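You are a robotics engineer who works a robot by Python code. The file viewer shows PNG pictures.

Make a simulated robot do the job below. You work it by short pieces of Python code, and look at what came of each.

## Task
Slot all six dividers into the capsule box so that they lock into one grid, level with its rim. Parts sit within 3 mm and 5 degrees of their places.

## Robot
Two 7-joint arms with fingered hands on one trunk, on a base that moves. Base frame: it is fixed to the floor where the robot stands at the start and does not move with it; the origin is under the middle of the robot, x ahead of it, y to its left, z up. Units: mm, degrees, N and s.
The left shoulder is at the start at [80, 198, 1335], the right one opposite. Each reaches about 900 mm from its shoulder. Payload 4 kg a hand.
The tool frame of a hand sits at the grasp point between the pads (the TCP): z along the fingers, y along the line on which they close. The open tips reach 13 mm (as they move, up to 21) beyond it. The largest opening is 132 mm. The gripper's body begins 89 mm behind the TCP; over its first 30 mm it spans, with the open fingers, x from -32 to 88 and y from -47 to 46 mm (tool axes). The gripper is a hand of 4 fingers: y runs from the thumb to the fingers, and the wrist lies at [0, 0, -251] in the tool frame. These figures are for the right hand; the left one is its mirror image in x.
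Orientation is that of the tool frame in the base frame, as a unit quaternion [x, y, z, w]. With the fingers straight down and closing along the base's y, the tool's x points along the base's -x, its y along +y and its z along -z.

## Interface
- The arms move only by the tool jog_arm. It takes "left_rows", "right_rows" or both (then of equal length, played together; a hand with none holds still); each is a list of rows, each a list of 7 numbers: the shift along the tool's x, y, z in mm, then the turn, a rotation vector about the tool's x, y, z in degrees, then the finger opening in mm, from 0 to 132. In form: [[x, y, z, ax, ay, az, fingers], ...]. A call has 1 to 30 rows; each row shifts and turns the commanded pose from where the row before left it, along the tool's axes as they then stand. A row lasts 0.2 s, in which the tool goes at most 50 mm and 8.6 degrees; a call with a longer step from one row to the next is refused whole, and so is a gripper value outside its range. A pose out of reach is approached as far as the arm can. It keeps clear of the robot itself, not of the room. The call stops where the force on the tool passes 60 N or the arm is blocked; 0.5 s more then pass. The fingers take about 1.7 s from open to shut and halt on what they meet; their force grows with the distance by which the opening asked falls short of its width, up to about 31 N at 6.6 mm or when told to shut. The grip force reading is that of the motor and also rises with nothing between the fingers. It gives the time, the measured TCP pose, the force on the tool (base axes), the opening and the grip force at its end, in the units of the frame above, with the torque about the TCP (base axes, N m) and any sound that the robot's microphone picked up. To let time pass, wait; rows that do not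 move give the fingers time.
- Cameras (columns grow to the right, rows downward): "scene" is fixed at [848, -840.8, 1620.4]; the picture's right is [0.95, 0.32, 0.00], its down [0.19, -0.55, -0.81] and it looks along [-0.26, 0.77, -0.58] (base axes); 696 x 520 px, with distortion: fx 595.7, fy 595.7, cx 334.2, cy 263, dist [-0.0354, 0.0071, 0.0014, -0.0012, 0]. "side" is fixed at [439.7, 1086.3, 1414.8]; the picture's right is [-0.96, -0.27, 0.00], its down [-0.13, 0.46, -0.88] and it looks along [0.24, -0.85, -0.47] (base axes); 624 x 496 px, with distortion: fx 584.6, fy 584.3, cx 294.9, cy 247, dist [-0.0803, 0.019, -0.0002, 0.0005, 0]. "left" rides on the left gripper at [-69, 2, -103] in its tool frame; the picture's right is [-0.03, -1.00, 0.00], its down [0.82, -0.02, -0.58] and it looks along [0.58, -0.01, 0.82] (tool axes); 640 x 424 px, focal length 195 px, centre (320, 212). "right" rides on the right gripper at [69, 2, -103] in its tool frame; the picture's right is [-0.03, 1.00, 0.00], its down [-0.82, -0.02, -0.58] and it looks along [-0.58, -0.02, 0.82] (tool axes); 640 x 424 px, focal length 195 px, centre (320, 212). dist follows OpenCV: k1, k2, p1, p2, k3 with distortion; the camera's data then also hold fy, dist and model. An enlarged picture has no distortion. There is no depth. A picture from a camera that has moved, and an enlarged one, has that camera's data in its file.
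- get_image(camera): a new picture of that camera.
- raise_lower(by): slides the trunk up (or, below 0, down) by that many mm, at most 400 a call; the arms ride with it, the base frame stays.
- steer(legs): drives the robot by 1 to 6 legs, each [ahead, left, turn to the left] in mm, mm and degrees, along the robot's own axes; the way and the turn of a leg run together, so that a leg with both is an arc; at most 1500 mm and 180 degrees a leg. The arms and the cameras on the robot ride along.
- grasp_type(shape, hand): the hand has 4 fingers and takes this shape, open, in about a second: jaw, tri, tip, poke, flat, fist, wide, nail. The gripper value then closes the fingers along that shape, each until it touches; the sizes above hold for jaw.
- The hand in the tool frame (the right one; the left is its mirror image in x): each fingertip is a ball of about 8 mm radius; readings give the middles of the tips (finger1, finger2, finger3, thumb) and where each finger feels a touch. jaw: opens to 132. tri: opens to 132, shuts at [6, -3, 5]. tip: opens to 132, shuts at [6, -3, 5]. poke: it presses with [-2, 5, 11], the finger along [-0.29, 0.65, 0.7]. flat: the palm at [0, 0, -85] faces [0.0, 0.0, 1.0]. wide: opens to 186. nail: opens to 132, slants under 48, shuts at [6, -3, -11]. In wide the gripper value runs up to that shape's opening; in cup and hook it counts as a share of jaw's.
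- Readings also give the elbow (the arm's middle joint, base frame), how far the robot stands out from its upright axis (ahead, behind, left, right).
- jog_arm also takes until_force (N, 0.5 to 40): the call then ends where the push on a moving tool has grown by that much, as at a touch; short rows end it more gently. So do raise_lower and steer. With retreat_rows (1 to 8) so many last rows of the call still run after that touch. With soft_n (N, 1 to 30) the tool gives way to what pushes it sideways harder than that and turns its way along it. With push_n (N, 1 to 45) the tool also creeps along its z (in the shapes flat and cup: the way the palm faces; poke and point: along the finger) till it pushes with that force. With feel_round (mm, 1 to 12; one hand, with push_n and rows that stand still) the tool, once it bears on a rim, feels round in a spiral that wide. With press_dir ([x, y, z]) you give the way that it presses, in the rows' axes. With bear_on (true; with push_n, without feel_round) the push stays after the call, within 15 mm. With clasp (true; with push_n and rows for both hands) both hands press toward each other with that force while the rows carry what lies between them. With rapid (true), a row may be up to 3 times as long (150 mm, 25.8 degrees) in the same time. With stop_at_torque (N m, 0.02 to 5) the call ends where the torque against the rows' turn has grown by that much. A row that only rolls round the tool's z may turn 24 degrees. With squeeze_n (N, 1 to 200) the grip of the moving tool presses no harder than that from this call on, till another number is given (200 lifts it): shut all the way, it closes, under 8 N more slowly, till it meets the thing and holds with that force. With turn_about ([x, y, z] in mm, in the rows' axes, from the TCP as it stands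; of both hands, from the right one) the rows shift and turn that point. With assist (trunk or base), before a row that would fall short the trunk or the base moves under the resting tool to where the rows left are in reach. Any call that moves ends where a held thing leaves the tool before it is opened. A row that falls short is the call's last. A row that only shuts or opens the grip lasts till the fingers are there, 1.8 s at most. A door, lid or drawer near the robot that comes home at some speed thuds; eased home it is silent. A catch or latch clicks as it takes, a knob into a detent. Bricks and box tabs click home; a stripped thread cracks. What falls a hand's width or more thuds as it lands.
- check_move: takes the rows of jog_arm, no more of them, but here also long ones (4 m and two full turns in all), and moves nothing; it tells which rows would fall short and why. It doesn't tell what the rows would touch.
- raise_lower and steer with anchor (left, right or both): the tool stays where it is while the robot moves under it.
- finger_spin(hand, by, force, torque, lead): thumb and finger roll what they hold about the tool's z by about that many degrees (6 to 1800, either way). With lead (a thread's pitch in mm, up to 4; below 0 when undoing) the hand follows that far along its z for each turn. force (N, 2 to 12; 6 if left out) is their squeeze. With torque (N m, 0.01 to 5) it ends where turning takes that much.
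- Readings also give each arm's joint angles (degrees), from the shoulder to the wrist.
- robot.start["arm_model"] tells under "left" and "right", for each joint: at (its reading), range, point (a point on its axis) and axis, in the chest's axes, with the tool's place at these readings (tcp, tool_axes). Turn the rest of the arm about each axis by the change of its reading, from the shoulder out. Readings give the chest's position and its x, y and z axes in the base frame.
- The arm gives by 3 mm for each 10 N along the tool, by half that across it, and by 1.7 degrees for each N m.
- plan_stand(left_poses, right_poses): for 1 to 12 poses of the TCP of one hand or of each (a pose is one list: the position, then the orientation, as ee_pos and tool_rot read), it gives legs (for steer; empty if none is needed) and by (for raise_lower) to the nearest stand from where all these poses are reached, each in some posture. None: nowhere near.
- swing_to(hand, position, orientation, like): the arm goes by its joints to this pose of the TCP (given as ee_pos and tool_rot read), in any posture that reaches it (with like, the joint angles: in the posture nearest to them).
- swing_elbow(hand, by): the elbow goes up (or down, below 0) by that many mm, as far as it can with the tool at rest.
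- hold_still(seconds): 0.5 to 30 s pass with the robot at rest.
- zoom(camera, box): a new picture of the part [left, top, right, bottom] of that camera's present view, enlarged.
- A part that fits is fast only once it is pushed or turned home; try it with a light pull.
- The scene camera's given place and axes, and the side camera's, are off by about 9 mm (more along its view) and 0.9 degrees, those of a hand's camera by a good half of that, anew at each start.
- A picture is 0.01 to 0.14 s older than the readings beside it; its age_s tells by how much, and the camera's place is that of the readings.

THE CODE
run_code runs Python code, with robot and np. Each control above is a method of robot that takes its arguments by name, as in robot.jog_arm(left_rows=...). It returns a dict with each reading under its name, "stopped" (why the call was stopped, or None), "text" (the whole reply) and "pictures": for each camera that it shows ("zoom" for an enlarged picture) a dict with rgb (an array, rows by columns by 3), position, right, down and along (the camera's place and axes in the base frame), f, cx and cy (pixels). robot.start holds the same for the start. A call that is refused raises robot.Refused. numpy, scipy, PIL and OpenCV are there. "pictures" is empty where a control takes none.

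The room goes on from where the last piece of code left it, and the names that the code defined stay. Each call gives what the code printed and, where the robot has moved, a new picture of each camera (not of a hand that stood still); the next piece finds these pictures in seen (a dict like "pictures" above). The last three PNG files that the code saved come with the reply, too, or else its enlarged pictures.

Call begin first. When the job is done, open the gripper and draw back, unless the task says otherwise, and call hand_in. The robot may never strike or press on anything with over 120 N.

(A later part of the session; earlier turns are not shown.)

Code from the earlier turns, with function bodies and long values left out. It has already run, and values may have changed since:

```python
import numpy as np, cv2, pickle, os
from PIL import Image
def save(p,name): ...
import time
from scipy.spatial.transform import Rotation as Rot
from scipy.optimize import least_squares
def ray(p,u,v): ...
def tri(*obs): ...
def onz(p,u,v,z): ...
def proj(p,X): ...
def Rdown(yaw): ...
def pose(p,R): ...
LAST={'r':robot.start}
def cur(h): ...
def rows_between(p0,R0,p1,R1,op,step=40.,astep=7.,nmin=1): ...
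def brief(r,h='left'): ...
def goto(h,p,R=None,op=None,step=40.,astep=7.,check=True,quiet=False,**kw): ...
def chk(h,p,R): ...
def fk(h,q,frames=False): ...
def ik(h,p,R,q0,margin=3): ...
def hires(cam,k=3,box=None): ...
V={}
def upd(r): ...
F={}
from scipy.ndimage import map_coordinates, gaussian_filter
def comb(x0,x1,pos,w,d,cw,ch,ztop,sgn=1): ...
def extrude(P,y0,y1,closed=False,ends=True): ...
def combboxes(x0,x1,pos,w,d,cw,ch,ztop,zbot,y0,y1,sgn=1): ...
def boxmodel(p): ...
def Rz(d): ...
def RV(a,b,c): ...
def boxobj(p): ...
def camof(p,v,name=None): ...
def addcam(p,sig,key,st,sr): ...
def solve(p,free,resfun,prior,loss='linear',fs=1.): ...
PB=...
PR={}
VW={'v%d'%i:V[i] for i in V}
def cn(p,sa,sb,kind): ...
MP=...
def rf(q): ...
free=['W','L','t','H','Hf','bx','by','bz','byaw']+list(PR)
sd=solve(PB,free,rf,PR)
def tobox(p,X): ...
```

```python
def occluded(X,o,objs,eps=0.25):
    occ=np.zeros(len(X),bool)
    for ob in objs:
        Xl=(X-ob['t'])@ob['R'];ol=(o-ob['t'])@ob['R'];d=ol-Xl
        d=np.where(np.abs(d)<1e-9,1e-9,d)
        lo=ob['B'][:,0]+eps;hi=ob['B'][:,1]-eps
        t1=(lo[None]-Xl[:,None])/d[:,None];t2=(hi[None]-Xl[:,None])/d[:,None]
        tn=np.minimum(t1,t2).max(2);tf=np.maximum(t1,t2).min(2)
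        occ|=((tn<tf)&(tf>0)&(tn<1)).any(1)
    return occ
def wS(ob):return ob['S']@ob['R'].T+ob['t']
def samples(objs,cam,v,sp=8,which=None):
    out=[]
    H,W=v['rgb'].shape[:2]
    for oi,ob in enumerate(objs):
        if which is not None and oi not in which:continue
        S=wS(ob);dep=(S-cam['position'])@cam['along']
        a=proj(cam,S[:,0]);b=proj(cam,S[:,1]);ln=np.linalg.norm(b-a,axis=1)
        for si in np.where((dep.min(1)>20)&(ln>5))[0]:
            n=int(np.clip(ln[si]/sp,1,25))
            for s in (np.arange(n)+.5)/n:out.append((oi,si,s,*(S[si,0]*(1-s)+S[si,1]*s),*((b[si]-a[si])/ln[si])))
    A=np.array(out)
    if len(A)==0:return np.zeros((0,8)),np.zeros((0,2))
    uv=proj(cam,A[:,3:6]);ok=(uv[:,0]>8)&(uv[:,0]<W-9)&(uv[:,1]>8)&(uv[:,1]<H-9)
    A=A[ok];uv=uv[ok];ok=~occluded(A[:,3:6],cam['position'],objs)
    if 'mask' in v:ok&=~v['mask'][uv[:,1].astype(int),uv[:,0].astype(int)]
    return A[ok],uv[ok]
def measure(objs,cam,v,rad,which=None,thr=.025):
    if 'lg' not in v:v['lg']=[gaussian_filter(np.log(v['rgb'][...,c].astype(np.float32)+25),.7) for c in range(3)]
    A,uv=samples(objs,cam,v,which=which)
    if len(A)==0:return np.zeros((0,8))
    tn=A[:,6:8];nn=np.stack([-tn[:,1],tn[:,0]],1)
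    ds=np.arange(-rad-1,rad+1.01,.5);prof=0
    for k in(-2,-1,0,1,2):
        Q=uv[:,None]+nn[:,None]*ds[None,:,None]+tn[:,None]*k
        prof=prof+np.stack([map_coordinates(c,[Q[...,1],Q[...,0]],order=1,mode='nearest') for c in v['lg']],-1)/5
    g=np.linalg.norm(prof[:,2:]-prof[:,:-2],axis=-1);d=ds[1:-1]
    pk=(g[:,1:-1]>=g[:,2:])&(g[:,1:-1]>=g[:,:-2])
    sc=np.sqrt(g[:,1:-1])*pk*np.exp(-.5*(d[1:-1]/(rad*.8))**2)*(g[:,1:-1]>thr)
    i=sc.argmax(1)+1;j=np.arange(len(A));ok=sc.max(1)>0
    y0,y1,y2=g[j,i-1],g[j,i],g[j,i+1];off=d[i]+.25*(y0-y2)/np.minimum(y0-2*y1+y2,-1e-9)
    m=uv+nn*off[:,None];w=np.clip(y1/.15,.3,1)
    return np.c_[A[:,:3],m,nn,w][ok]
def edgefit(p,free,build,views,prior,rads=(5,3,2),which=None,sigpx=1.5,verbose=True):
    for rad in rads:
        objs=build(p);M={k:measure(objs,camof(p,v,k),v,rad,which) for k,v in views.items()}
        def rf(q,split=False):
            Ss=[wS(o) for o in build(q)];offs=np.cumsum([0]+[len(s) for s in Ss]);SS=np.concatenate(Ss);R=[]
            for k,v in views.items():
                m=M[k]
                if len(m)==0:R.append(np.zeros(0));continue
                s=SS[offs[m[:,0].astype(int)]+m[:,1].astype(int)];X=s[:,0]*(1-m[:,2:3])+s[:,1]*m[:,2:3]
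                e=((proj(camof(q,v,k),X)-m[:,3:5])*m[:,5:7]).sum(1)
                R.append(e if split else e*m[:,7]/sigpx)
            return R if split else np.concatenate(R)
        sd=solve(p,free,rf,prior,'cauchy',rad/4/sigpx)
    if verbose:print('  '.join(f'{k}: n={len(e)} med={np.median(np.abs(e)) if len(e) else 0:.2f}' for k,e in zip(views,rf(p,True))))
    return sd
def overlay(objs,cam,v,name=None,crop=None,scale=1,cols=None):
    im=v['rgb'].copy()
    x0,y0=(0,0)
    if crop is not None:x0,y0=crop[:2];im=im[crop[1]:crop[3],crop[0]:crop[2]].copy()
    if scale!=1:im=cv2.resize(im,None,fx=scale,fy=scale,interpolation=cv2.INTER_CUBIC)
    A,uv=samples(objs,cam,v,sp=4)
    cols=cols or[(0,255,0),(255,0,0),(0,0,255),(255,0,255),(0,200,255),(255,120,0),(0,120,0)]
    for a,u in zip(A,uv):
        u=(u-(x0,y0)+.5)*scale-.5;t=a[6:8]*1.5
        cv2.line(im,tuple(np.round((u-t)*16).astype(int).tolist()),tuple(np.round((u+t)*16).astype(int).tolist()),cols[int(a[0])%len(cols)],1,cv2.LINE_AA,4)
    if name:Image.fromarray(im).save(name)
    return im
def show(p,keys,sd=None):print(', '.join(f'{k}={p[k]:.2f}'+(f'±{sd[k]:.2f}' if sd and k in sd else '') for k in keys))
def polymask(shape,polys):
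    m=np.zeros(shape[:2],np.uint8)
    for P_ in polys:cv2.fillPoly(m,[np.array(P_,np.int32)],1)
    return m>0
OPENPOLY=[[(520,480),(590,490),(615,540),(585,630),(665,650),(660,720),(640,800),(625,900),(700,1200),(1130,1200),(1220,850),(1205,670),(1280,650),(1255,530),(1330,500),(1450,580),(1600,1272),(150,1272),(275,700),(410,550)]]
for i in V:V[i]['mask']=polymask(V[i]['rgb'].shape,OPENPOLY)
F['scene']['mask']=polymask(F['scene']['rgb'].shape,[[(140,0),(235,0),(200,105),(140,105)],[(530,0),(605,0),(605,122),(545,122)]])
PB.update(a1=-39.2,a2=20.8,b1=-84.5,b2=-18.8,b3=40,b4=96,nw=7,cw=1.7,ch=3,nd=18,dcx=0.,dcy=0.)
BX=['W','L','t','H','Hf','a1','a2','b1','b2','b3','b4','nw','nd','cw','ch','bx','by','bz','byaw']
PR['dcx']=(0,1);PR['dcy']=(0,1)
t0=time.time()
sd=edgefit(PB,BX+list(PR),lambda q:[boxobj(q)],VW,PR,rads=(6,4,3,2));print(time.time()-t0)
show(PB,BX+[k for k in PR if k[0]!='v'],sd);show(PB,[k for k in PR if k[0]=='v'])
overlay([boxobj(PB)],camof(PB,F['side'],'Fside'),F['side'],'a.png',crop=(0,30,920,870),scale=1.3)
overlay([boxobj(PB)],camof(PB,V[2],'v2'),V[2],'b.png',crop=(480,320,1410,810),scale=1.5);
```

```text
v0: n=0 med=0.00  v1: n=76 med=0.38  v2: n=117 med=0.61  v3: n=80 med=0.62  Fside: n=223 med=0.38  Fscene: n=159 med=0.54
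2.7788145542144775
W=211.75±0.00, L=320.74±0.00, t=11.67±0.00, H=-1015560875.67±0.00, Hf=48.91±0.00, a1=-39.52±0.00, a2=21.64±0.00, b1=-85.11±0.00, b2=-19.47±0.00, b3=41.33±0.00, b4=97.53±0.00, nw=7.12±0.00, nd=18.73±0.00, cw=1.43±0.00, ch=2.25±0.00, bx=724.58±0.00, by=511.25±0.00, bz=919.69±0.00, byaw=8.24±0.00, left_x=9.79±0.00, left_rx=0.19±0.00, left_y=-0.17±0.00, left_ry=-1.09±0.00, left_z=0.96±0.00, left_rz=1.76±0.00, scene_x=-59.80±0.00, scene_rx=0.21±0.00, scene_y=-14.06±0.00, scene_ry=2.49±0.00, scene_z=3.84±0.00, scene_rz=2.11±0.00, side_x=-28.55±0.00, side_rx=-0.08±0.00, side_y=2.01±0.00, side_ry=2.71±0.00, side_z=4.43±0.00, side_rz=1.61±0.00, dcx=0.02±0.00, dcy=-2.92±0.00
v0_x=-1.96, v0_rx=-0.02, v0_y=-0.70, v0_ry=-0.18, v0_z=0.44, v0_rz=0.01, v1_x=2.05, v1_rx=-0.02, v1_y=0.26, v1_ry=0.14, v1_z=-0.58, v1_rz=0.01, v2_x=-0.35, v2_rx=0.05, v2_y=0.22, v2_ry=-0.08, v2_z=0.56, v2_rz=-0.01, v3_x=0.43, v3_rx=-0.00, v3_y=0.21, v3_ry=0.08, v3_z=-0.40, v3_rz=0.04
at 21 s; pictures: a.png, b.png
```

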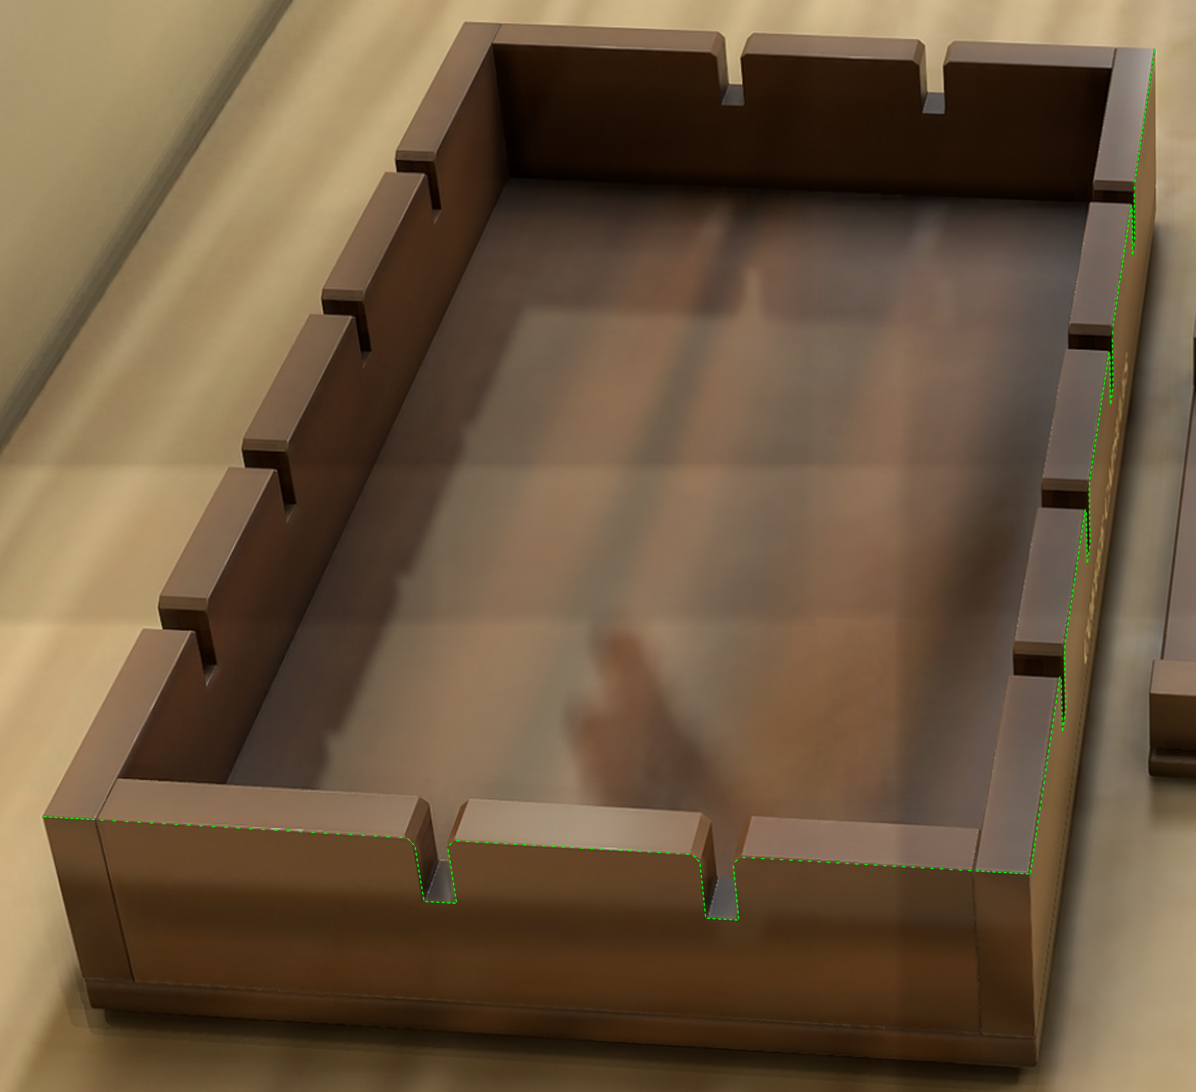

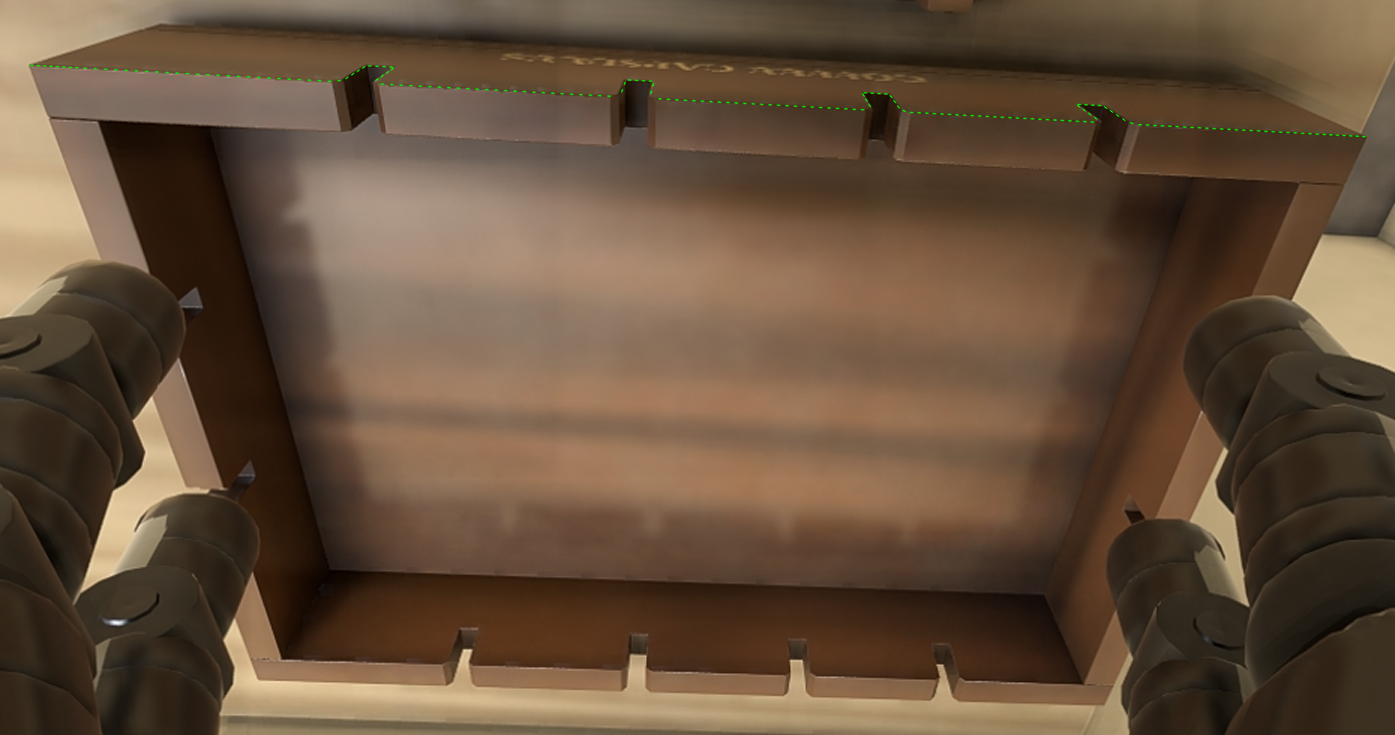

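```python
def solve(p,free,resfun,prior,loss='linear',fs=1.):
    x0=np.array([p[k] for k in free],float)
    def f(x):
        q=dict(p);q.update(zip(free,x));r=resfun(q)
        if loss=='cauchy':r=np.sign(r)*fs*np.sqrt(np.log1p((r/fs)**2))
        return np.r_[r,[(q[k]-prior[k][0])/prior[k][1] for k in free if k in prior],(x-x0)/30]
    def jac(x):
        f0=f(x);J=np.empty((len(f0),len(x)))
        for i in range(len(x)):
            d=x.copy();d[i]+=1e-3;J[:,i]=(f(d)-f0)/1e-3
        return J
    s=least_squares(lambda d:f(x0+d),x0*0,jac=lambda d:jac(x0+d),method='lm',x_scale='jac',max_nfev=25)
    p.update(zip(free,map(float,x0+s.x)))
    try:sd=np.sqrt(np.diag(np.linalg.inv(s.jac.T@s.jac)))
    except Exception:sd=np.zeros(len(free))
    return dict(zip(free,sd))
for k in PR:PB[k]=0.
PB.update(H=58.5,byaw=10.8,bx=724,by=512,bz=920)
solve(PB,['W','L','t','H','Hf','bx','by','bz','byaw']+[k for k in PR if k[0]!='d'],rf,PR)
BX=['W','L','t','Hf','a1','a2','b1','b2','b3','b4','nw','nd','cw','ch','bx','by','bz','byaw']
t0=time.time()
sd=edgefit(PB,BX+list(PR),lambda q:[boxobj(q)],VW,PR,rads=(5,3,2,2));print(time.time()-t0)
show(PB,BX+[k for k in PR if k[0]!='v'],sd);show(PB,[k for k in PR if k[0]=='v'])
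overlay([boxobj(PB)],camof(PB,V[2],'v2'),V[2],'b.png',crop=(480,320,1410,810),scale=1.5);
```

```text
v0: n=718 med=0.16  v1: n=641 med=0.18  v2: n=633 med=0.21  v3: n=655 med=0.18  Fside: n=989 med=0.26  Fscene: n=660 med=0.37
9.23564076423645
W=210.73±1.01, L=319.56±1.54, t=11.64±0.06, Hf=48.71±0.26, a1=-39.36±0.20, a2=21.74±0.12, b1=-84.88±0.42, b2=-19.73±0.13, b3=41.51±0.22, b4=97.79±0.48, nw=6.96±0.07, nd=18.79±0.15, cw=1.91±0.05, ch=1.90±0.09, bx=723.72±0.36, by=511.60±0.36, bz=920.64±4.38, byaw=10.29±0.07, left_x=4.74±0.41, left_rx=0.12±0.07, left_y=0.28±2.54, left_ry=0.02±0.07, left_z=1.14±3.35, left_rz=0.07±0.08, scene_x=-13.64±2.20, scene_rx=0.20±0.03, scene_y=-7.74±3.99, scene_ry=0.90±0.06, scene_z=0.92±6.65, scene_rz=0.84±0.06, side_x=-5.91±1.03, side_rx=-0.07±0.03, side_y=1.05±3.70, side_ry=0.89±0.06, side_z=10.25±3.70, side_rz=0.64±0.04, dcx=-0.31±0.36, dcy=-1.39±0.60
v0_x=-0.22, v0_rx=0.02, v0_y=-0.42, v0_ry=-0.07, v0_z=0.76, v0_rz=0.06, v1_x=0.40, v1_rx=-0.07, v1_y=0.21, v1_ry=0.05, v1_z=-0.59, v1_rz=-0.04, v2_x=-0.11, v2_rx=0.10, v2_y=0.02, v2_ry=-0.05, v2_z=-0.01, v2_rz=-0.01, v3_x=0.13, v3_rx=-0.04, v3_y=0.27, v3_ry=0.06, v3_z=-0.17, v3_rz=-0.01
at 21 s; pictures: b.png
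```

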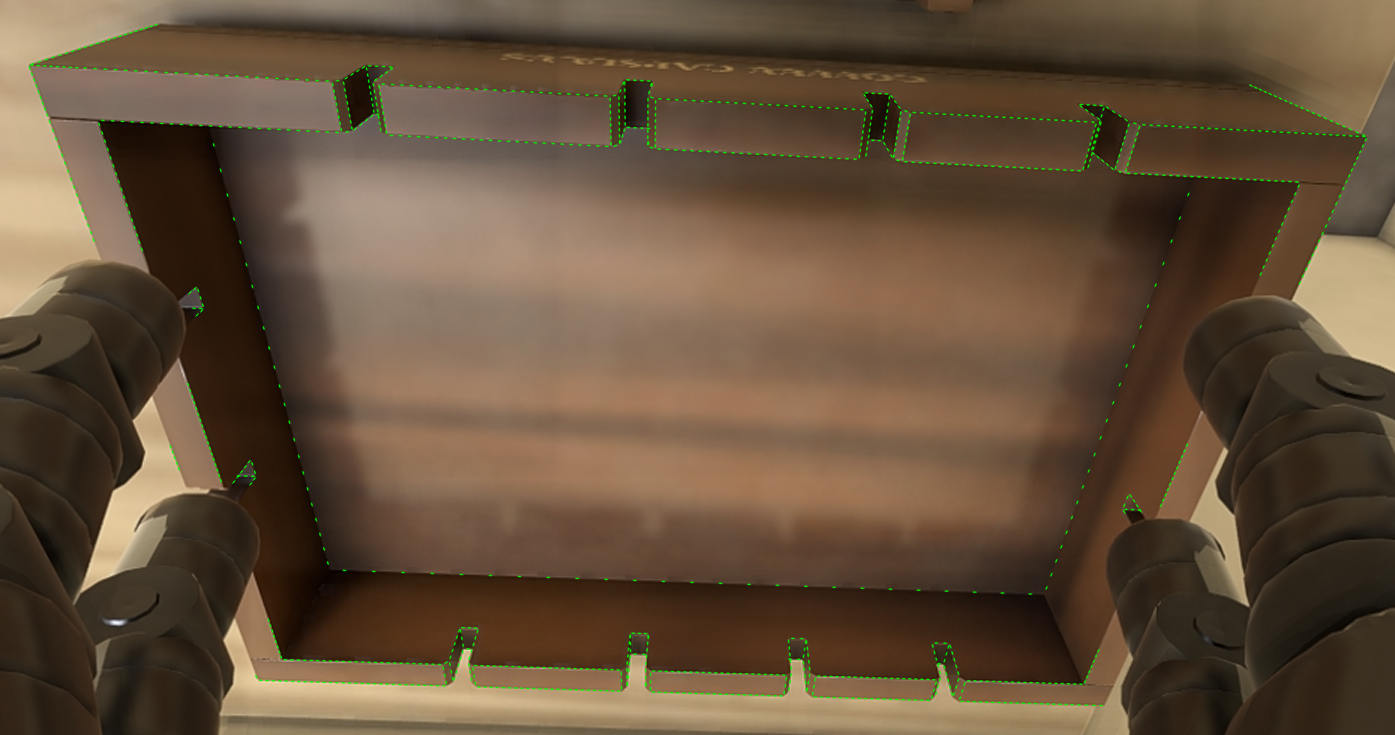

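```python
def settle(s=0.5):return upd(robot.hold_still(seconds=s))
def view(cam='left',k=3,box=[0,0,640,284],openmask=True):
    settle();v=hires(cam,k,box)
    if openmask and k==3 and box[0]==0 and box[1]==0:v['mask']=polymask(v['rgb'].shape,OPENPOLY)
    return v
r=goto('left',[590,110,1020],Rdown(192));V[4]=view()
r=goto('left',[640,200,1020],Rdown(102));
r=goto('left',[680,230,1020],Rdown(20));V[5]=view()
save(V[4],'a.png');save(V[5],'b.png')
```

```text
t=24.3 stop=None left p=[593.2, 109.7, 1021.0] yaw/ty/tx=[-168.06, 0.31, -0.38] F=[0.5, -0.3, -0.1] M=[-0.03, -0.01, -0.01] op=131.7 gf=0.1 J=[-44.5, -11.2, 56.7, 71.1, 111.1, 158.7, 66.2]
t=27.8 stop=None left p=[637.6, 200.2, 1021.4] yaw/ty/tx=[102.18, 0.0, -0.0] F=[-0.1, 0.8, -0.7] M=[0.0, 0.01, 0.0] op=131.7 gf=0.1 J=[-30.4, -20.0, 75.2, 54.9, 124.4, 142.2, -24.2]
t=30.5 stop=None left p=[680.8, 228.7, 1020.3] yaw/ty/tx=[19.7, 0.11, -0.02] F=[0.1, -0.4, 0.2] M=[-0.01, 0.03, -0.02] op=131.7 gf=0.0 J=[-25.0, -14.2, 82.6, 35.3, 132.7, 130.6, -103.8]
at 31 s; pictures: scene, left, side, a.png, b.png
```

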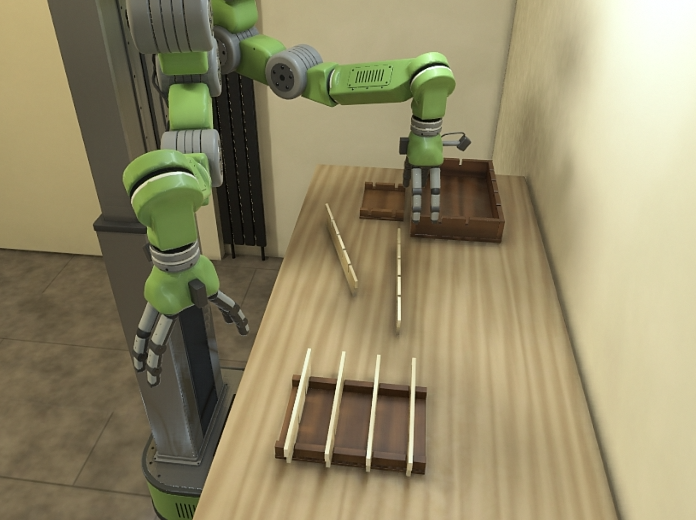

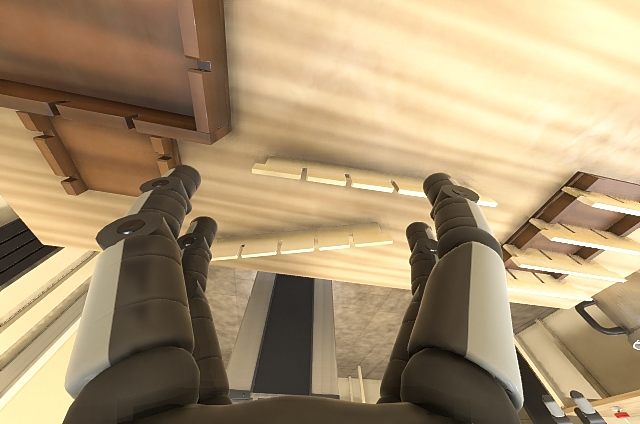

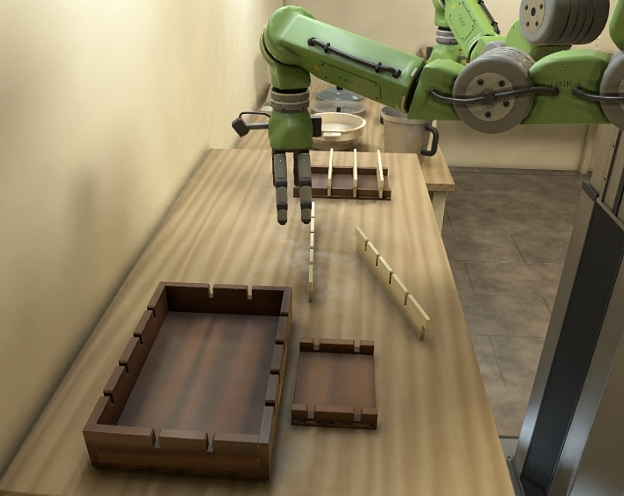

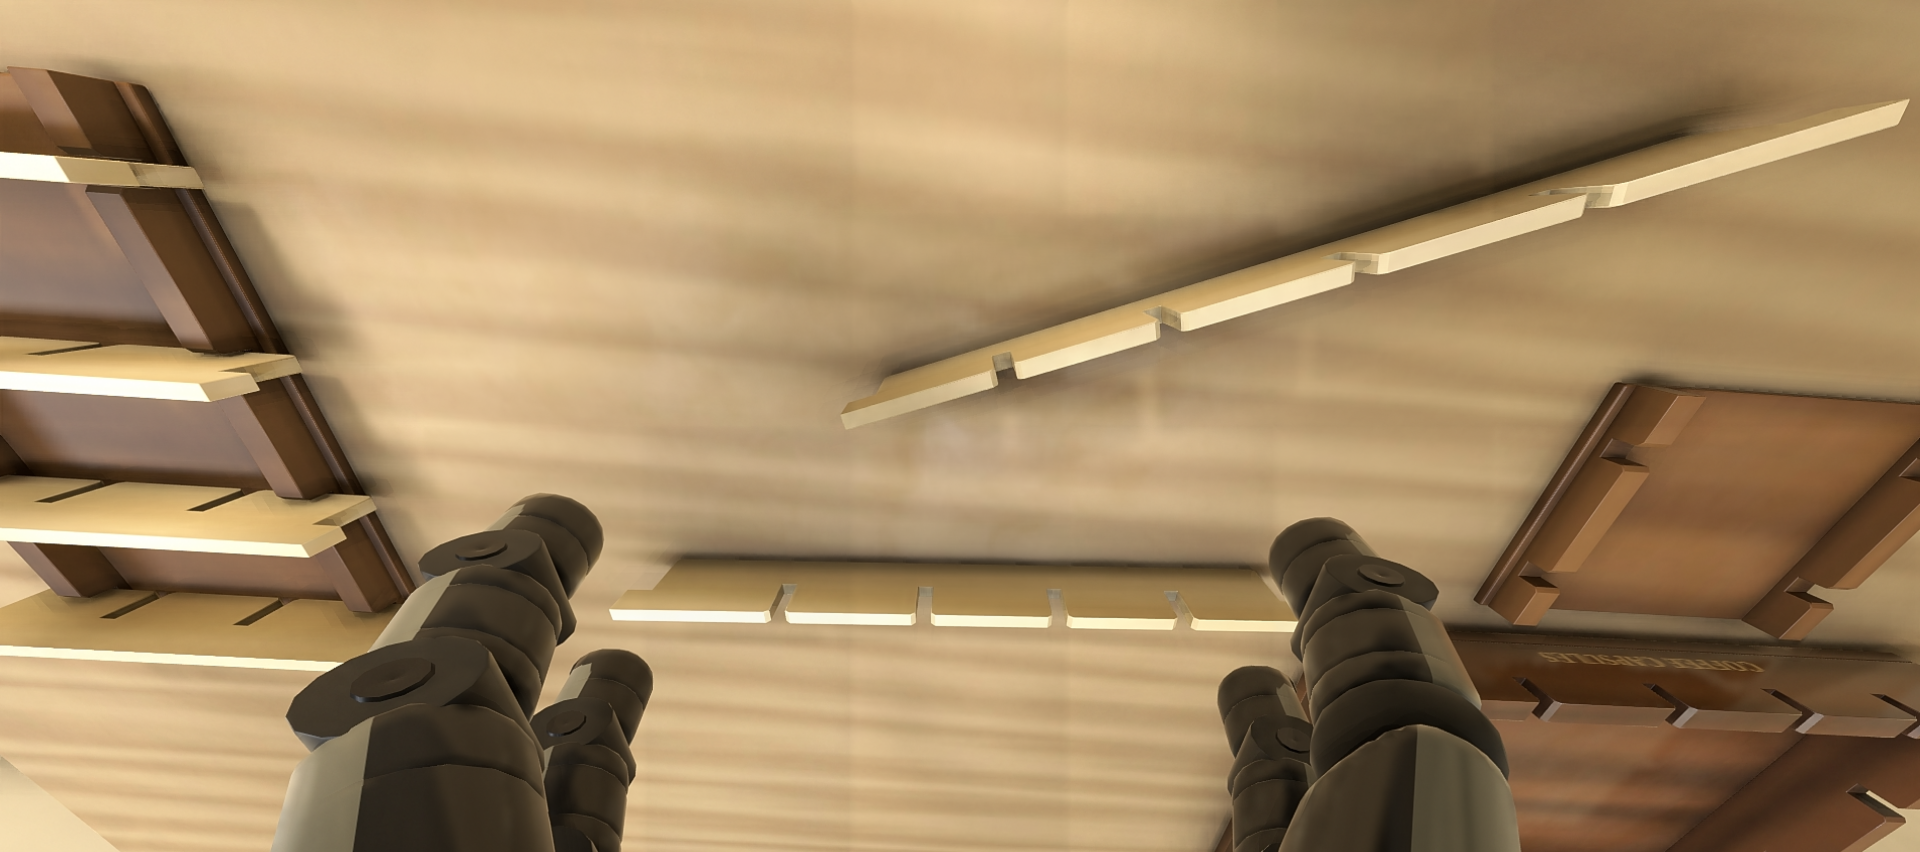

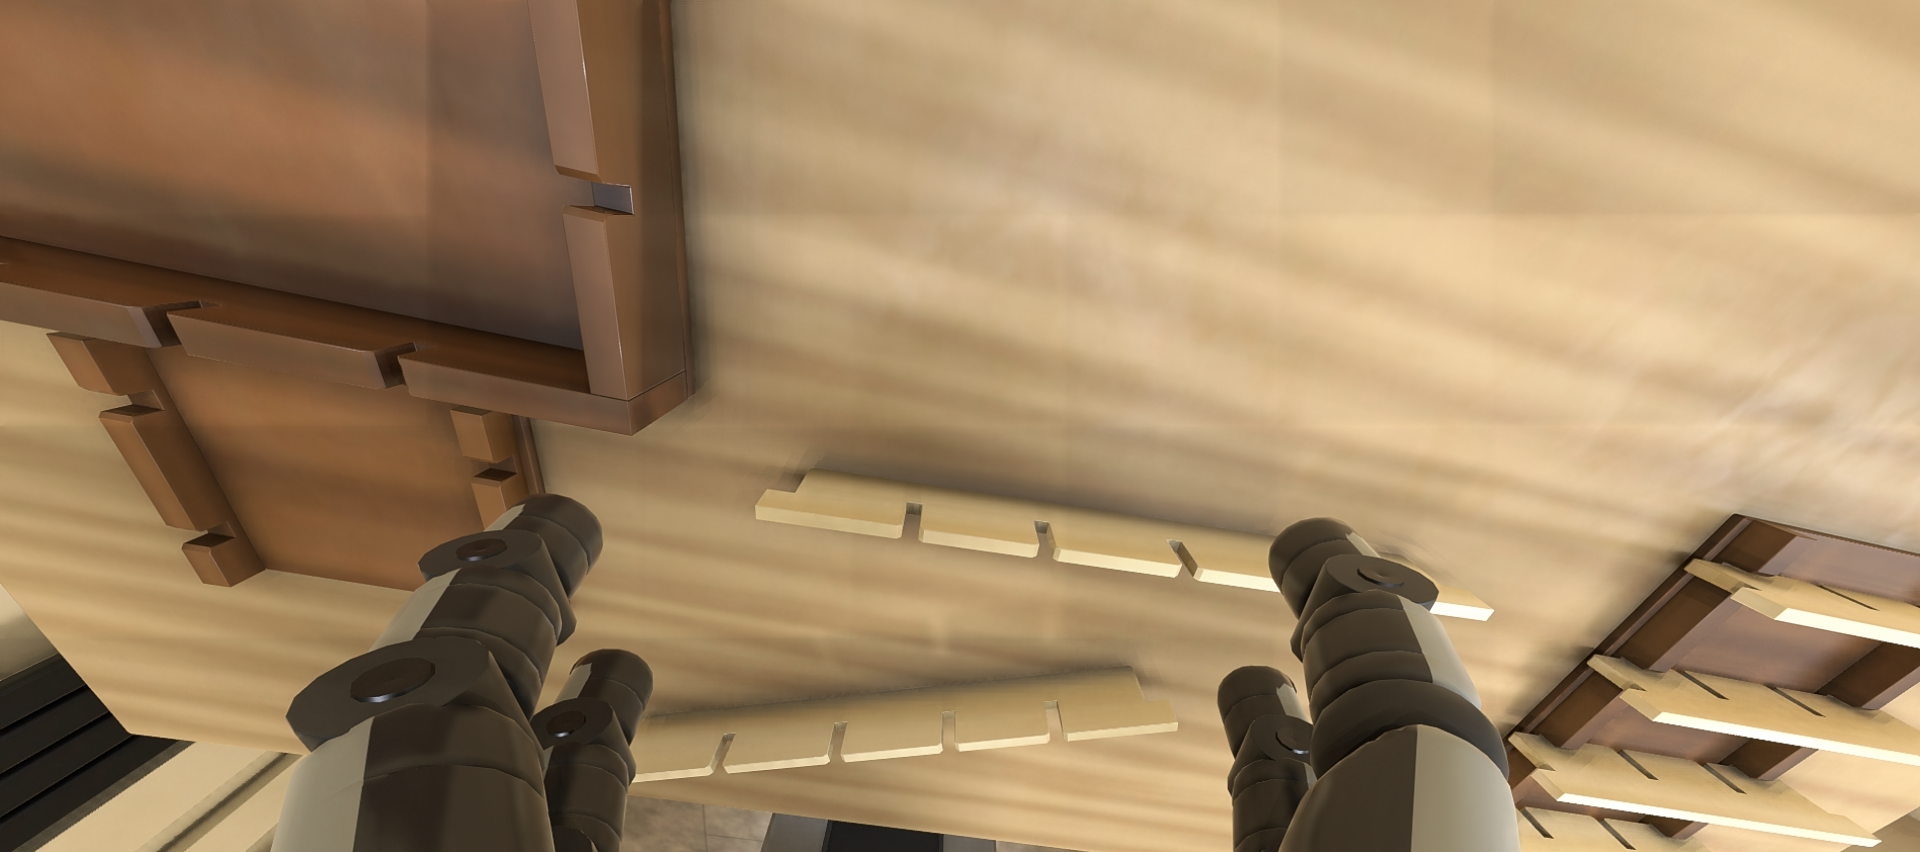

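```python
def longmodel(p):
    Lt,Lb,h,eh,th=p['lLt'],p['lLb'],p['lh'],p['leh'],p['th']
    pos=[p['ls%d'%i] for i in(1,2,3,4)];n=(p['lsw'],p['lsd'],p['lcw'],p['lch'])
    P_=comb(-Lt/2,Lt/2,pos,*n,0)+[(Lt/2,-eh),(Lb/2,-eh),(Lb/2,-h),(-Lb/2,-h),(-Lb/2,-eh),(-Lt/2,-eh)]
    B=np.concatenate([combboxes(-Lb/2,Lb/2,pos,*n,0,-h,-th/2,th/2),[[(-Lt/2,-th/2,-eh),(-Lb/2+1,th/2,0)],[(Lb/2-1,-th/2,-eh),(Lt/2,th/2,0)]]])
    return extrude(P_,-th/2,th/2,closed=True),B
def shortmodel(p):
    Lt,Lb,h,eh,th=p['sLt'],p['sLb'],p['sh'],p['seh'],p['th']
    pos=[p['ss1'],p['ss2']];n=(p['ssw'],p['ssd'],p['scw'],p['sch'])
    P_=comb(-Lb/2,Lb/2,pos,*n,-h,-1)+[(Lb/2,-eh),(Lt/2,-eh),(Lt/2,0),(-Lt/2,0),(-Lt/2,-eh),(-Lb/2,-eh)]
    B=np.concatenate([combboxes(-Lb/2,Lb/2,pos,*n,-h,0,-th/2,th/2,-1),[[(-Lt/2,-th/2,-eh),(Lt/2,th/2,0)]]])
    return extrude(P_,-th/2,th/2,closed=True),B
def divobj(p,n):
    S,B=longmodel(p) if n[0]=='L' else shortmodel(p)
    return dict(S=S,B=B,R=Rz(p[n+'yaw'])@RV(p.get(n+'roll',0),p.get(n+'pitch',0),0),t=np.array([p[n+'x'],p[n+'y'],p[n+'z']]))
for i in(4,5):VW['v%d'%i]=V[i];addcam(PB,PR,'v%d'%i,.6,.1)
C=lambda k:camof(PB,VW[k],k)
print(tri((C('v4'),610,618),(C('v5'),1494,609)), tri((C('v4'),846,429),(C('v5'),1178,722)))
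zt=tri((C('v4'),610,618),(C('v5'),1494,609))[0][2]
for k,L_ in [('v4',[(610,618),(769,621),(787,622),(914,624),(933,624),(1049,627),(1068,627),(1174,629),(1193,629)]),('v5',[(756,518),(1486,619)]),('v4',[(846,429),(993,386),(1018,378),(1156,337),(1181,330),(1352,280),(1381,273),(1583,215),(1616,206),(1899,124)])]:
    X=np.array([onz(C(k),*uv,zt) for uv in L_]);d=X[-1]-X[0];print(k,X[0],X[-1],np.degrees(np.arctan2(d[1],d[0])),np.linalg.norm(X-X[0],axis=1))
```

```text
(array([700.72, -21.58, 905.52]), [0.7, 0.7]) (array([593.16,  71.01, 906.65]), [0.7, 0.7])
v4 [701.35 -22.23 905.52] [645.47 233.49 905.52] 102.32628824198635 [  0.    71.03  79.03 136.03 144.57 196.8  205.35 253.21 261.75]
v5 [626.13 289.69 905.52] [695.32 -21.82 905.52] -77.47714913368748 [  0.  319.1]
v4 [593.97  70.25 905.52] [440.51 348.7  905.52] 118.86194775103525 [  0.    55.38  64.4  111.8  120.01 173.46 182.12 238.99 247.82 317.93]
at 31 s; pictures: none, as the robot has not moved
```

```python
PB.update(lLt=319,lLb=294.5,lh=47,leh=18,th=6,ls1=-84.9,ls2=-19.7,ls3=41.5,ls4=97.8,lsw=7,lsd=24,lcw=1.5,lch=1.5,
 L1x=663.7,L1y=134.4,L1z=906,L1yaw=102.4,L2x=517.5,L2y=210.5,L2z=906,L2yaw=-61.1)
def dp(q,n,X):o=divobj(q,n);return o['R']@np.array(X)+o['t']
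MP2=[('v4','L1',lambda q:(-q['lLt']/2,-3,0),610,618),('v4','L1',lambda q:(-q['lLt']/2,3,0),610,609),('v4','L1',lambda q:(-q['lLt']/2,3,-q['leh']),626,591),('v4','L1',lambda q:(-q['lLb']/2,3,-q['leh']),653,591),('v4','L1',lambda q:(-q['lLb']/2,3,-q['lh']),677,560),
('v5','L1',lambda q:(q['lLt']/2,3,0),756,518),('v5','L1',lambda q:(q['lLt']/2,-3,0),756,505),('v5','L1',lambda q:(q['lLt']/2,-3,-q['leh']),767,489),('v5','L1',lambda q:(q['lLb']/2,-3,-q['leh']),795,492),('v5','L1',lambda q:(q['lLb']/2,-3,-q['lh']),809,469),('v5','L1',lambda q:(-q['lLt']/2,3,0),1486,619),
('v4','L2',lambda q:(q['lLt']/2,3,0),846,429),('v4','L2',lambda q:(-q['lLt']/2,3,0),1899,124),('v4','L2',lambda q:(-q['lLt']/2,-3,0),1909,99),('v5','L2',lambda q:(q['lLt']/2,3,0),1178,722),('v5','L2',lambda q:(q['lLb']/2,3,-q['lh']),1132,667),
('v3','L2',lambda q:(-q['lLb']/2,3,-q['lh']),1578,435),('v3','L2',lambda q:(-q['lLt']/2,3,0),1666,493),('v3','L1',lambda q:(q['lLt']/2,3,0),1367,187),('v3','L1',lambda q:(q['lLb']/2,-3,-q['lh']),1296,152),
('v4','L1',lambda q:(q['ls2']-3.5,3,-q['lsd']),919,587),('v5','L1',lambda q:(q['ls4']+3.5,-3,-q['lsd']),907,502)]
def rf2(q):
    return np.concatenate([proj(camof(q,VW[k],k),dp(q,n,f(q)))[0]-(u,v) for k,n,f,u,v in MP2])
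LP=[n+a for n in('L1','L2') for a in('x','y','z','yaw')]
solve(PB,['lLt','lLb','lh','leh','lsd']+LP+[k for k in PR if k[:2] in('v4','v5')],rf2,PR);print(np.round(rf2(PB),1).reshape(-1,2).T)
LS=['lLt','lLb','lh','leh','th','ls1','ls2','ls3','ls4','lsw','lsd','lcw','lch']
bl=lambda q:[boxobj(q),divobj(q,'L1'),divobj(q,'L2')]
sd=edgefit(PB,BX+LS+LP+list(PR),bl,VW,PR,rads=(4,3,2,2))
show(PB,BX+LS+LP+[k for k in PR if k[0]!='v'],sd);show(PB,[k for k in PR if k[0]=='v'])
overlay(bl(PB),C('v5'),V[5],'a.png',crop=(620,440,1520,800),scale=1.6)
overlay(bl(PB),C('v3'),V[3],'b.png',crop=(1250,0,1920,520),scale=1.5);
```

```text
[[ 2.8 -1.5  0.1 -1.7 -0.5 -0.6 -1.4 -0.8 -0.4  0.6 -0.5  0.8 -1.2  1.8  0.1  0.8  0.9 -1.8  0.8 -1.3  0.7  0.8]
 [ 1.9 -0.4 -1.3 -1.   0.7  0.4 -0.5 -0.3  0.7 -0.5 -1.  -0.   1.1 -1.1 -0.   0.4 -2.  -0.1 -1.1 -0.6 -0.5  0.8]]
v0: n=923 med=0.18  v1: n=647 med=0.22  v2: n=817 med=0.23  v3: n=947 med=0.20  Fside: n=1071 med=0.26  Fscene: n=657 med=0.41  v4: n=848 med=0.19  v5: n=745 med=0.18
W=213.27±0.35, L=323.48±0.51, t=11.77±0.03, Hf=49.36±0.13, a1=-39.81±0.09, a2=21.99±0.07, b1=-85.92±0.16, b2=-19.97±0.09, b3=42.03±0.10, b4=99.00±0.17, nw=7.04±0.06, nd=18.98±0.12, cw=1.94±0.05, ch=1.95±0.08, bx=724.99±0.31, by=511.48±0.33, bz=922.08±4.04, byaw=10.09±0.05, lLt=321.10±0.58, lLb=298.04±0.60, lh=49.09±0.23, leh=17.47±0.30, th=5.90±0.04, ls1=-85.89±0.22, ls2=-19.97±0.16, ls3=42.01±0.19, ls4=98.93±0.22, lsw=7.17±0.11, lsd=25.56±0.20, lcw=1.79±0.14, lch=2.07±0.17, L1x=662.06±0.38, L1y=134.70±0.47, L1z=908.69±4.04, L1yaw=102.20±0.06, L2x=511.02±0.43, L2y=210.62±0.43, L2z=908.90±4.05, L2yaw=-61.28±0.06, left_x=5.43±0.31, left_rx=0.15±0.05, left_y=1.58±2.34, left_ry=-0.05±0.05, left_z=-3.20±3.25, left_rz=0.25±0.06, scene_x=-22.99±1.45, scene_rx=0.23±0.03, scene_y=-5.80±3.39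, scene_ry=1.15±0.05, scene_z=-16.19±3.14, scene_rz=0.88±0.06, side_x=-8.29±0.80, side_rx=-0.05±0.03, side_y=-1.51±3.54, side_ry=1.09±0.05, side_z=0.31±2.21, side_rz=0.73±0.03, dcx=-0.05±0.28, dcy=-1.51±0.49
v0_x=0.37, v0_rx=-0.01, v0_y=0.31, v0_ry=-0.09, v0_z=1.51, v0_rz=0.04, v1_x=1.20, v1_rx=-0.08, v1_y=-0.21, v1_ry=0.08, v1_z=-0.69, v1_rz=-0.02, v2_x=-0.61, v2_rx=0.07, v2_y=0.56, v2_ry=-0.07, v2_z=0.61, v2_rz=-0.03, v3_x=-0.89, v3_rx=-0.02, v3_y=-0.58, v3_ry=0.02, v3_z=-0.64, v3_rz=-0.03, v4_x=1.22, v4_rx=0.11, v4_y=-0.97, v4_ry=0.11, v4_z=-1.50, v4_rz=0.03, v5_x=-1.15, v5_rx=-0.06, v5_y=0.89, v5_ry=-0.05, v5_z=0.66, v5_rz=0.02
at 31 s; pictures: a.png, b.png
```

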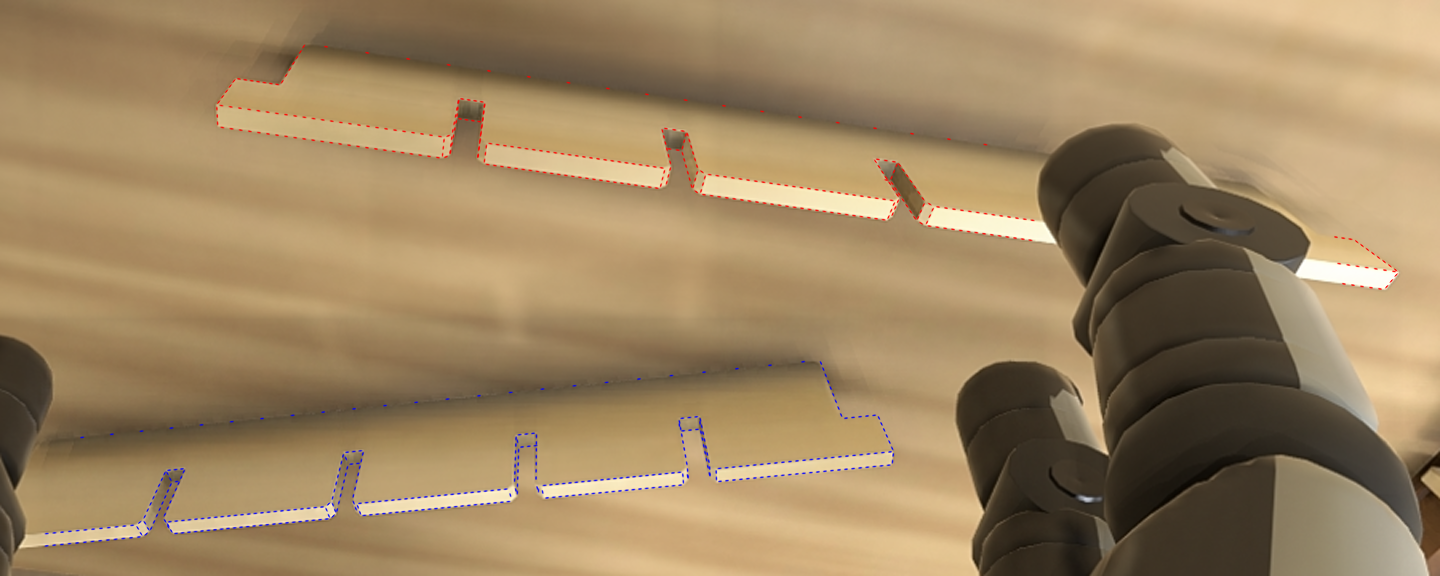

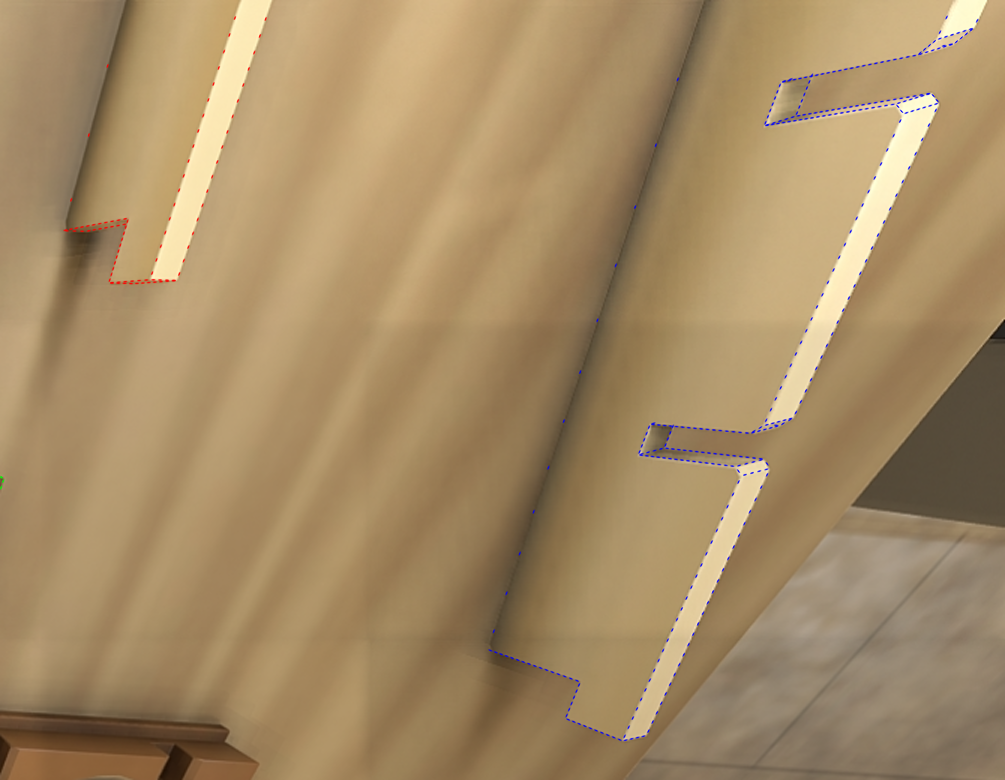

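```python
def TR(yaw,tx=0,ty=0):return Rdown(yaw)*Rot.from_rotvec([tx,ty,0],degrees=True)
r=goto('left',[690,450,1025],Rdown(101))
cands=[([715,560,1020],TR(101,0,-22)),([720,520,1020],TR(101,0,22)),([715,560,1040],TR(101,-20,0)),([700,560,1030],TR(101,15,0))]
for p_,R_ in cands:print(R_.apply([0,0,1]),chk('left',p_,R_).split('\n')[0][:200])
```

```text
t=33.9 stop=None left p=[689.2, 451.4, 1023.8] yaw/ty/tx=[101.2, -0.41, -0.04] F=[0.2, -0.2, 0.2] M=[-0.03, -0.02, 0.01] op=131.7 gf=0.0 J=[4.3, -8.5, 71.9, 44.9, 127.6, 138.1, -56.7]
[-0.07  0.37 -0.93] every row is in reach
[ 0.07 -0.37 -0.93] every row is in reach
[-0.34 -0.07 -0.94] every row is in reach
[ 0.25  0.05 -0.97] every row is in reach
at 34 s; pictures: scene, left, side
```

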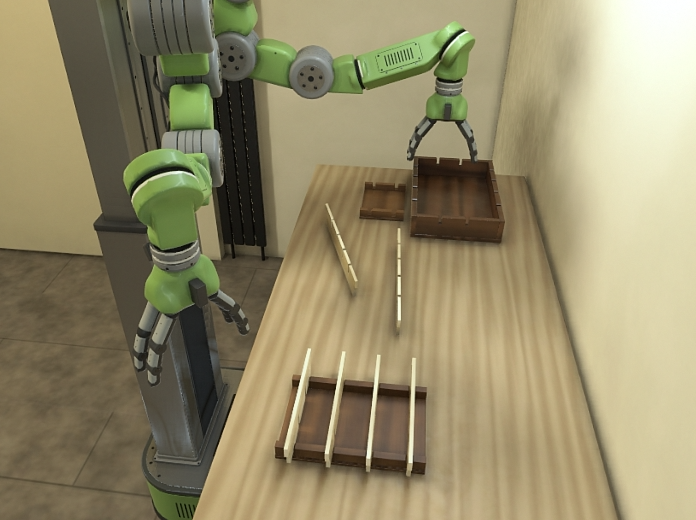

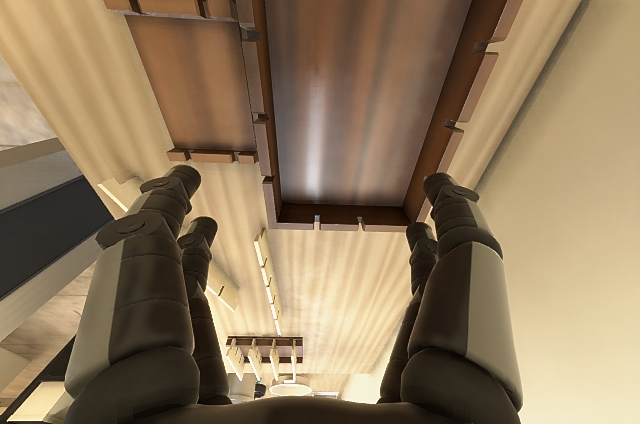

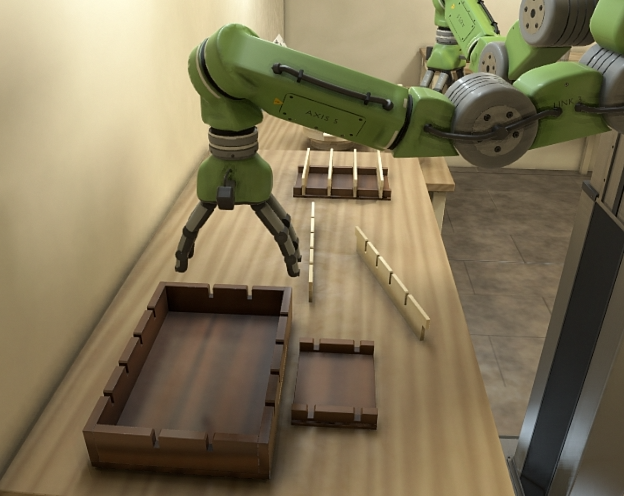

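```python
cands=[([715,540,1020],TR(101,0,-22)),([720,520,1020],TR(101,0,22)),([680,555,1040],TR(101,-20,0)),([720,560,1030],TR(101,15,0))]
for i,(p_,R_) in enumerate(cands):
    r=goto('left',p_,R_);V[6+i]=view()
r=goto('left',[690,450,1025],Rdown(101))
for i in range(6,10):VW['v%d'%i]=V[i];addcam(PB,PR,'v%d'%i,.8,.1)
for k in PR:
    if k[0]=='v' and k[-2:] in('_x','_y','_z'):PR[k]=(0,.8)
for i in range(6,10):
    k='v%d'%i;edgefit(PB,[a for a in PR if a.startswith(k+'_')],bl,{k:V[i]},PR,rads=(10,6,4,2))
sd=edgefit(PB,BX+LS+LP+list(PR),bl,VW,PR,rads=(3,2))
show(PB,BX+LS+LP+[k for k in PR if k[0]!='v'],sd)
for i in range(10):show(PB,[k for k in PR if k.startswith('v%d_'%i)])
```

```text
t=35.1 stop=None left p=[717.0, 541.2, 1022.1] yaw/ty/tx=[100.07, 4.41, 21.56] F=[-0.4, 0.8, -0.3] M=[0.01, -0.01, 0.0] op=131.7 gf=0.1 J=[2.6, 5.2, 61.7, 36.1, 112.9, 126.4, -52.2]
t=37.6 stop=None left p=[718.7, 519.2, 1019.8] yaw/ty/tx=[100.26, -4.28, -21.57] F=[0.5, -0.2, 0.6] M=[0.02, 0.0, 0.02] op=131.7 gf=0.1 J=[21.2, 14.5, 54.7, 31.5, 149.6, 137.3, -67.9]
t=39.6 stop=None left p=[678.8, 553.4, 1041.5] yaw/ty/tx=[101.71, 19.6, -3.85] F=[0.3, -0.3, 0.8] M=[-0.01, 0.01, -0.02] op=131.7 gf=0.0 J=[14.0, 26.9, 57.5, 10.2, 112.4, 150.6, -77.7]
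t=41.5 stop=None left p=[719.9, 560.4, 1029.0] yaw/ty/tx=[101.28, -14.66, 3.02] F=[0.1, -0.6, 0.0] M=[-0.01, 0.03, -0.02] op=131.7 gf=0.1 J=[17.4, -1.0, 56.7, 57.2, 142.4, 122.1, -58.4]
t=43.0 stop=None left p=[687.9, 451.3, 1027.7] yaw/ty/tx=[101.12, -0.04, 0.41] F=[-0.5, 0.0, -0.3] M=[0.04, 0.0, 0.01] op=131.7 gf=0.0 J=[4.2, -5.8, 66.6, 50.9, 121.6, 145.3, -62.3]
v6: n=729 med=0.20
v7: n=836 med=0.22
v8: n=988 med=0.21
v9: n=858 med=0.20
v0: n=921 med=0.14  v1: n=647 med=0.18  v2: n=816 med=0.21  v3: n=948 med=0.20  Fside: n=1071 med=0.26  Fscene: n=659 med=0.38  v4: n=845 med=0.16  v5: n=746 med=0.18  v6: n=731 med=0.15  v7: n=834 med=0.16  v8: n=988 med=0.18  v9: n=859 med=0.16
W=213.32±0.40, L=323.36±0.60, t=11.80±0.03, Hf=49.27±0.12, a1=-39.87±0.09, a2=21.99±0.06, b1=-85.90±0.18, b2=-19.99±0.08, b3=41.95±0.09, b4=98.87±0.19, nw=7.04±0.04, nd=19.03±0.09, cw=1.94±0.03, ch=1.95±0.06, bx=724.67±0.33, by=511.50±0.36, bz=914.03±1.19, byaw=10.21±0.05, lLt=320.92±0.65, lLb=297.84±0.61, lh=49.18±0.21, leh=17.51±0.24, th=5.90±0.04, ls1=-85.94±0.23, ls2=-20.05±0.15, ls3=41.95±0.17, ls4=98.88±0.23, lsw=7.15±0.11, lsd=25.56±0.20, lcw=1.80±0.14, lch=2.03±0.17, L1x=662.50±0.41, L1y=134.77±0.59, L1z=900.66±1.20, L1yaw=102.31±0.06, L2x=511.28±0.50, L2y=210.26±0.51, L2z=900.71±1.20, L2yaw=-61.19±0.06, left_x=5.39±0.35, left_rx=0.10±0.04, left_y=-3.00±0.74, left_ry=-0.03±0.05, left_z=3.17±0.98, left_rz=0.14±0.05, scene_x=-20.08±1.44, scene_rx=0.18±0.03, scene_y=-0.30±1.33, scene_ry=1.02±0.05, scene_z=-13.00±2.75, scene_rz=0.85±0.06, side_x=-6.36±0.80, side_rx=-0.09±0.03, side_y=5.06±1.09, side_ry=0.96±0.05, side_z=4.30±1.60, side_rz=0.68±0.03, dcx=-0.34±0.19, dcy=-0.95±0.38
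v0_x=0.00, v0_rx=0.04, v0_y=0.42, v0_ry=-0.06, v0_z=1.70, v0_rz=0.06
v1_x=0.75, v1_rx=-0.06, v1_y=-0.19, v1_ry=0.06, v1_z=-0.63, v1_rz=-0.04
v2_x=-0.94, v2_rx=0.07, v2_y=0.15, v2_ry=-0.04, v2_z=0.61, v2_rz=-0.01
v3_x=-0.88, v3_rx=0.01, v3_y=-0.48, v3_ry=0.04, v3_z=-0.47, v3_rz=-0.03
v4_x=1.18, v4_rx=0.04, v4_y=-0.90, v4_ry=0.07, v4_z=-1.50, v4_rz=0.04
v5_x=-1.33, v5_rx=-0.03, v5_y=0.70, v5_ry=-0.00, v5_z=0.80, v5_rz=0.05
v6_x=0.07, v6_rx=-0.03, v6_y=-0.39, v6_ry=0.06, v6_z=0.34, v6_rz=0.08
v7_x=0.44, v7_rx=-0.03, v7_y=0.53, v7_ry=-0.17, v7_z=0.15, v7_rz=-0.16
v8_x=0.18, v8_rx=0.13, v8_y=0.36, v8_ry=0.05, v8_z=-0.78, v8_rz=0.02
v9_x=0.64, v9_rx=-0.13, v9_y=-0.23, v9_ry=0.00, v9_z=-0.13, v9_rz=-0.01
at 43 s; pictures: scene, left, side, 197_zoom.png, 198_zoom.png, 199_zoom.png
```

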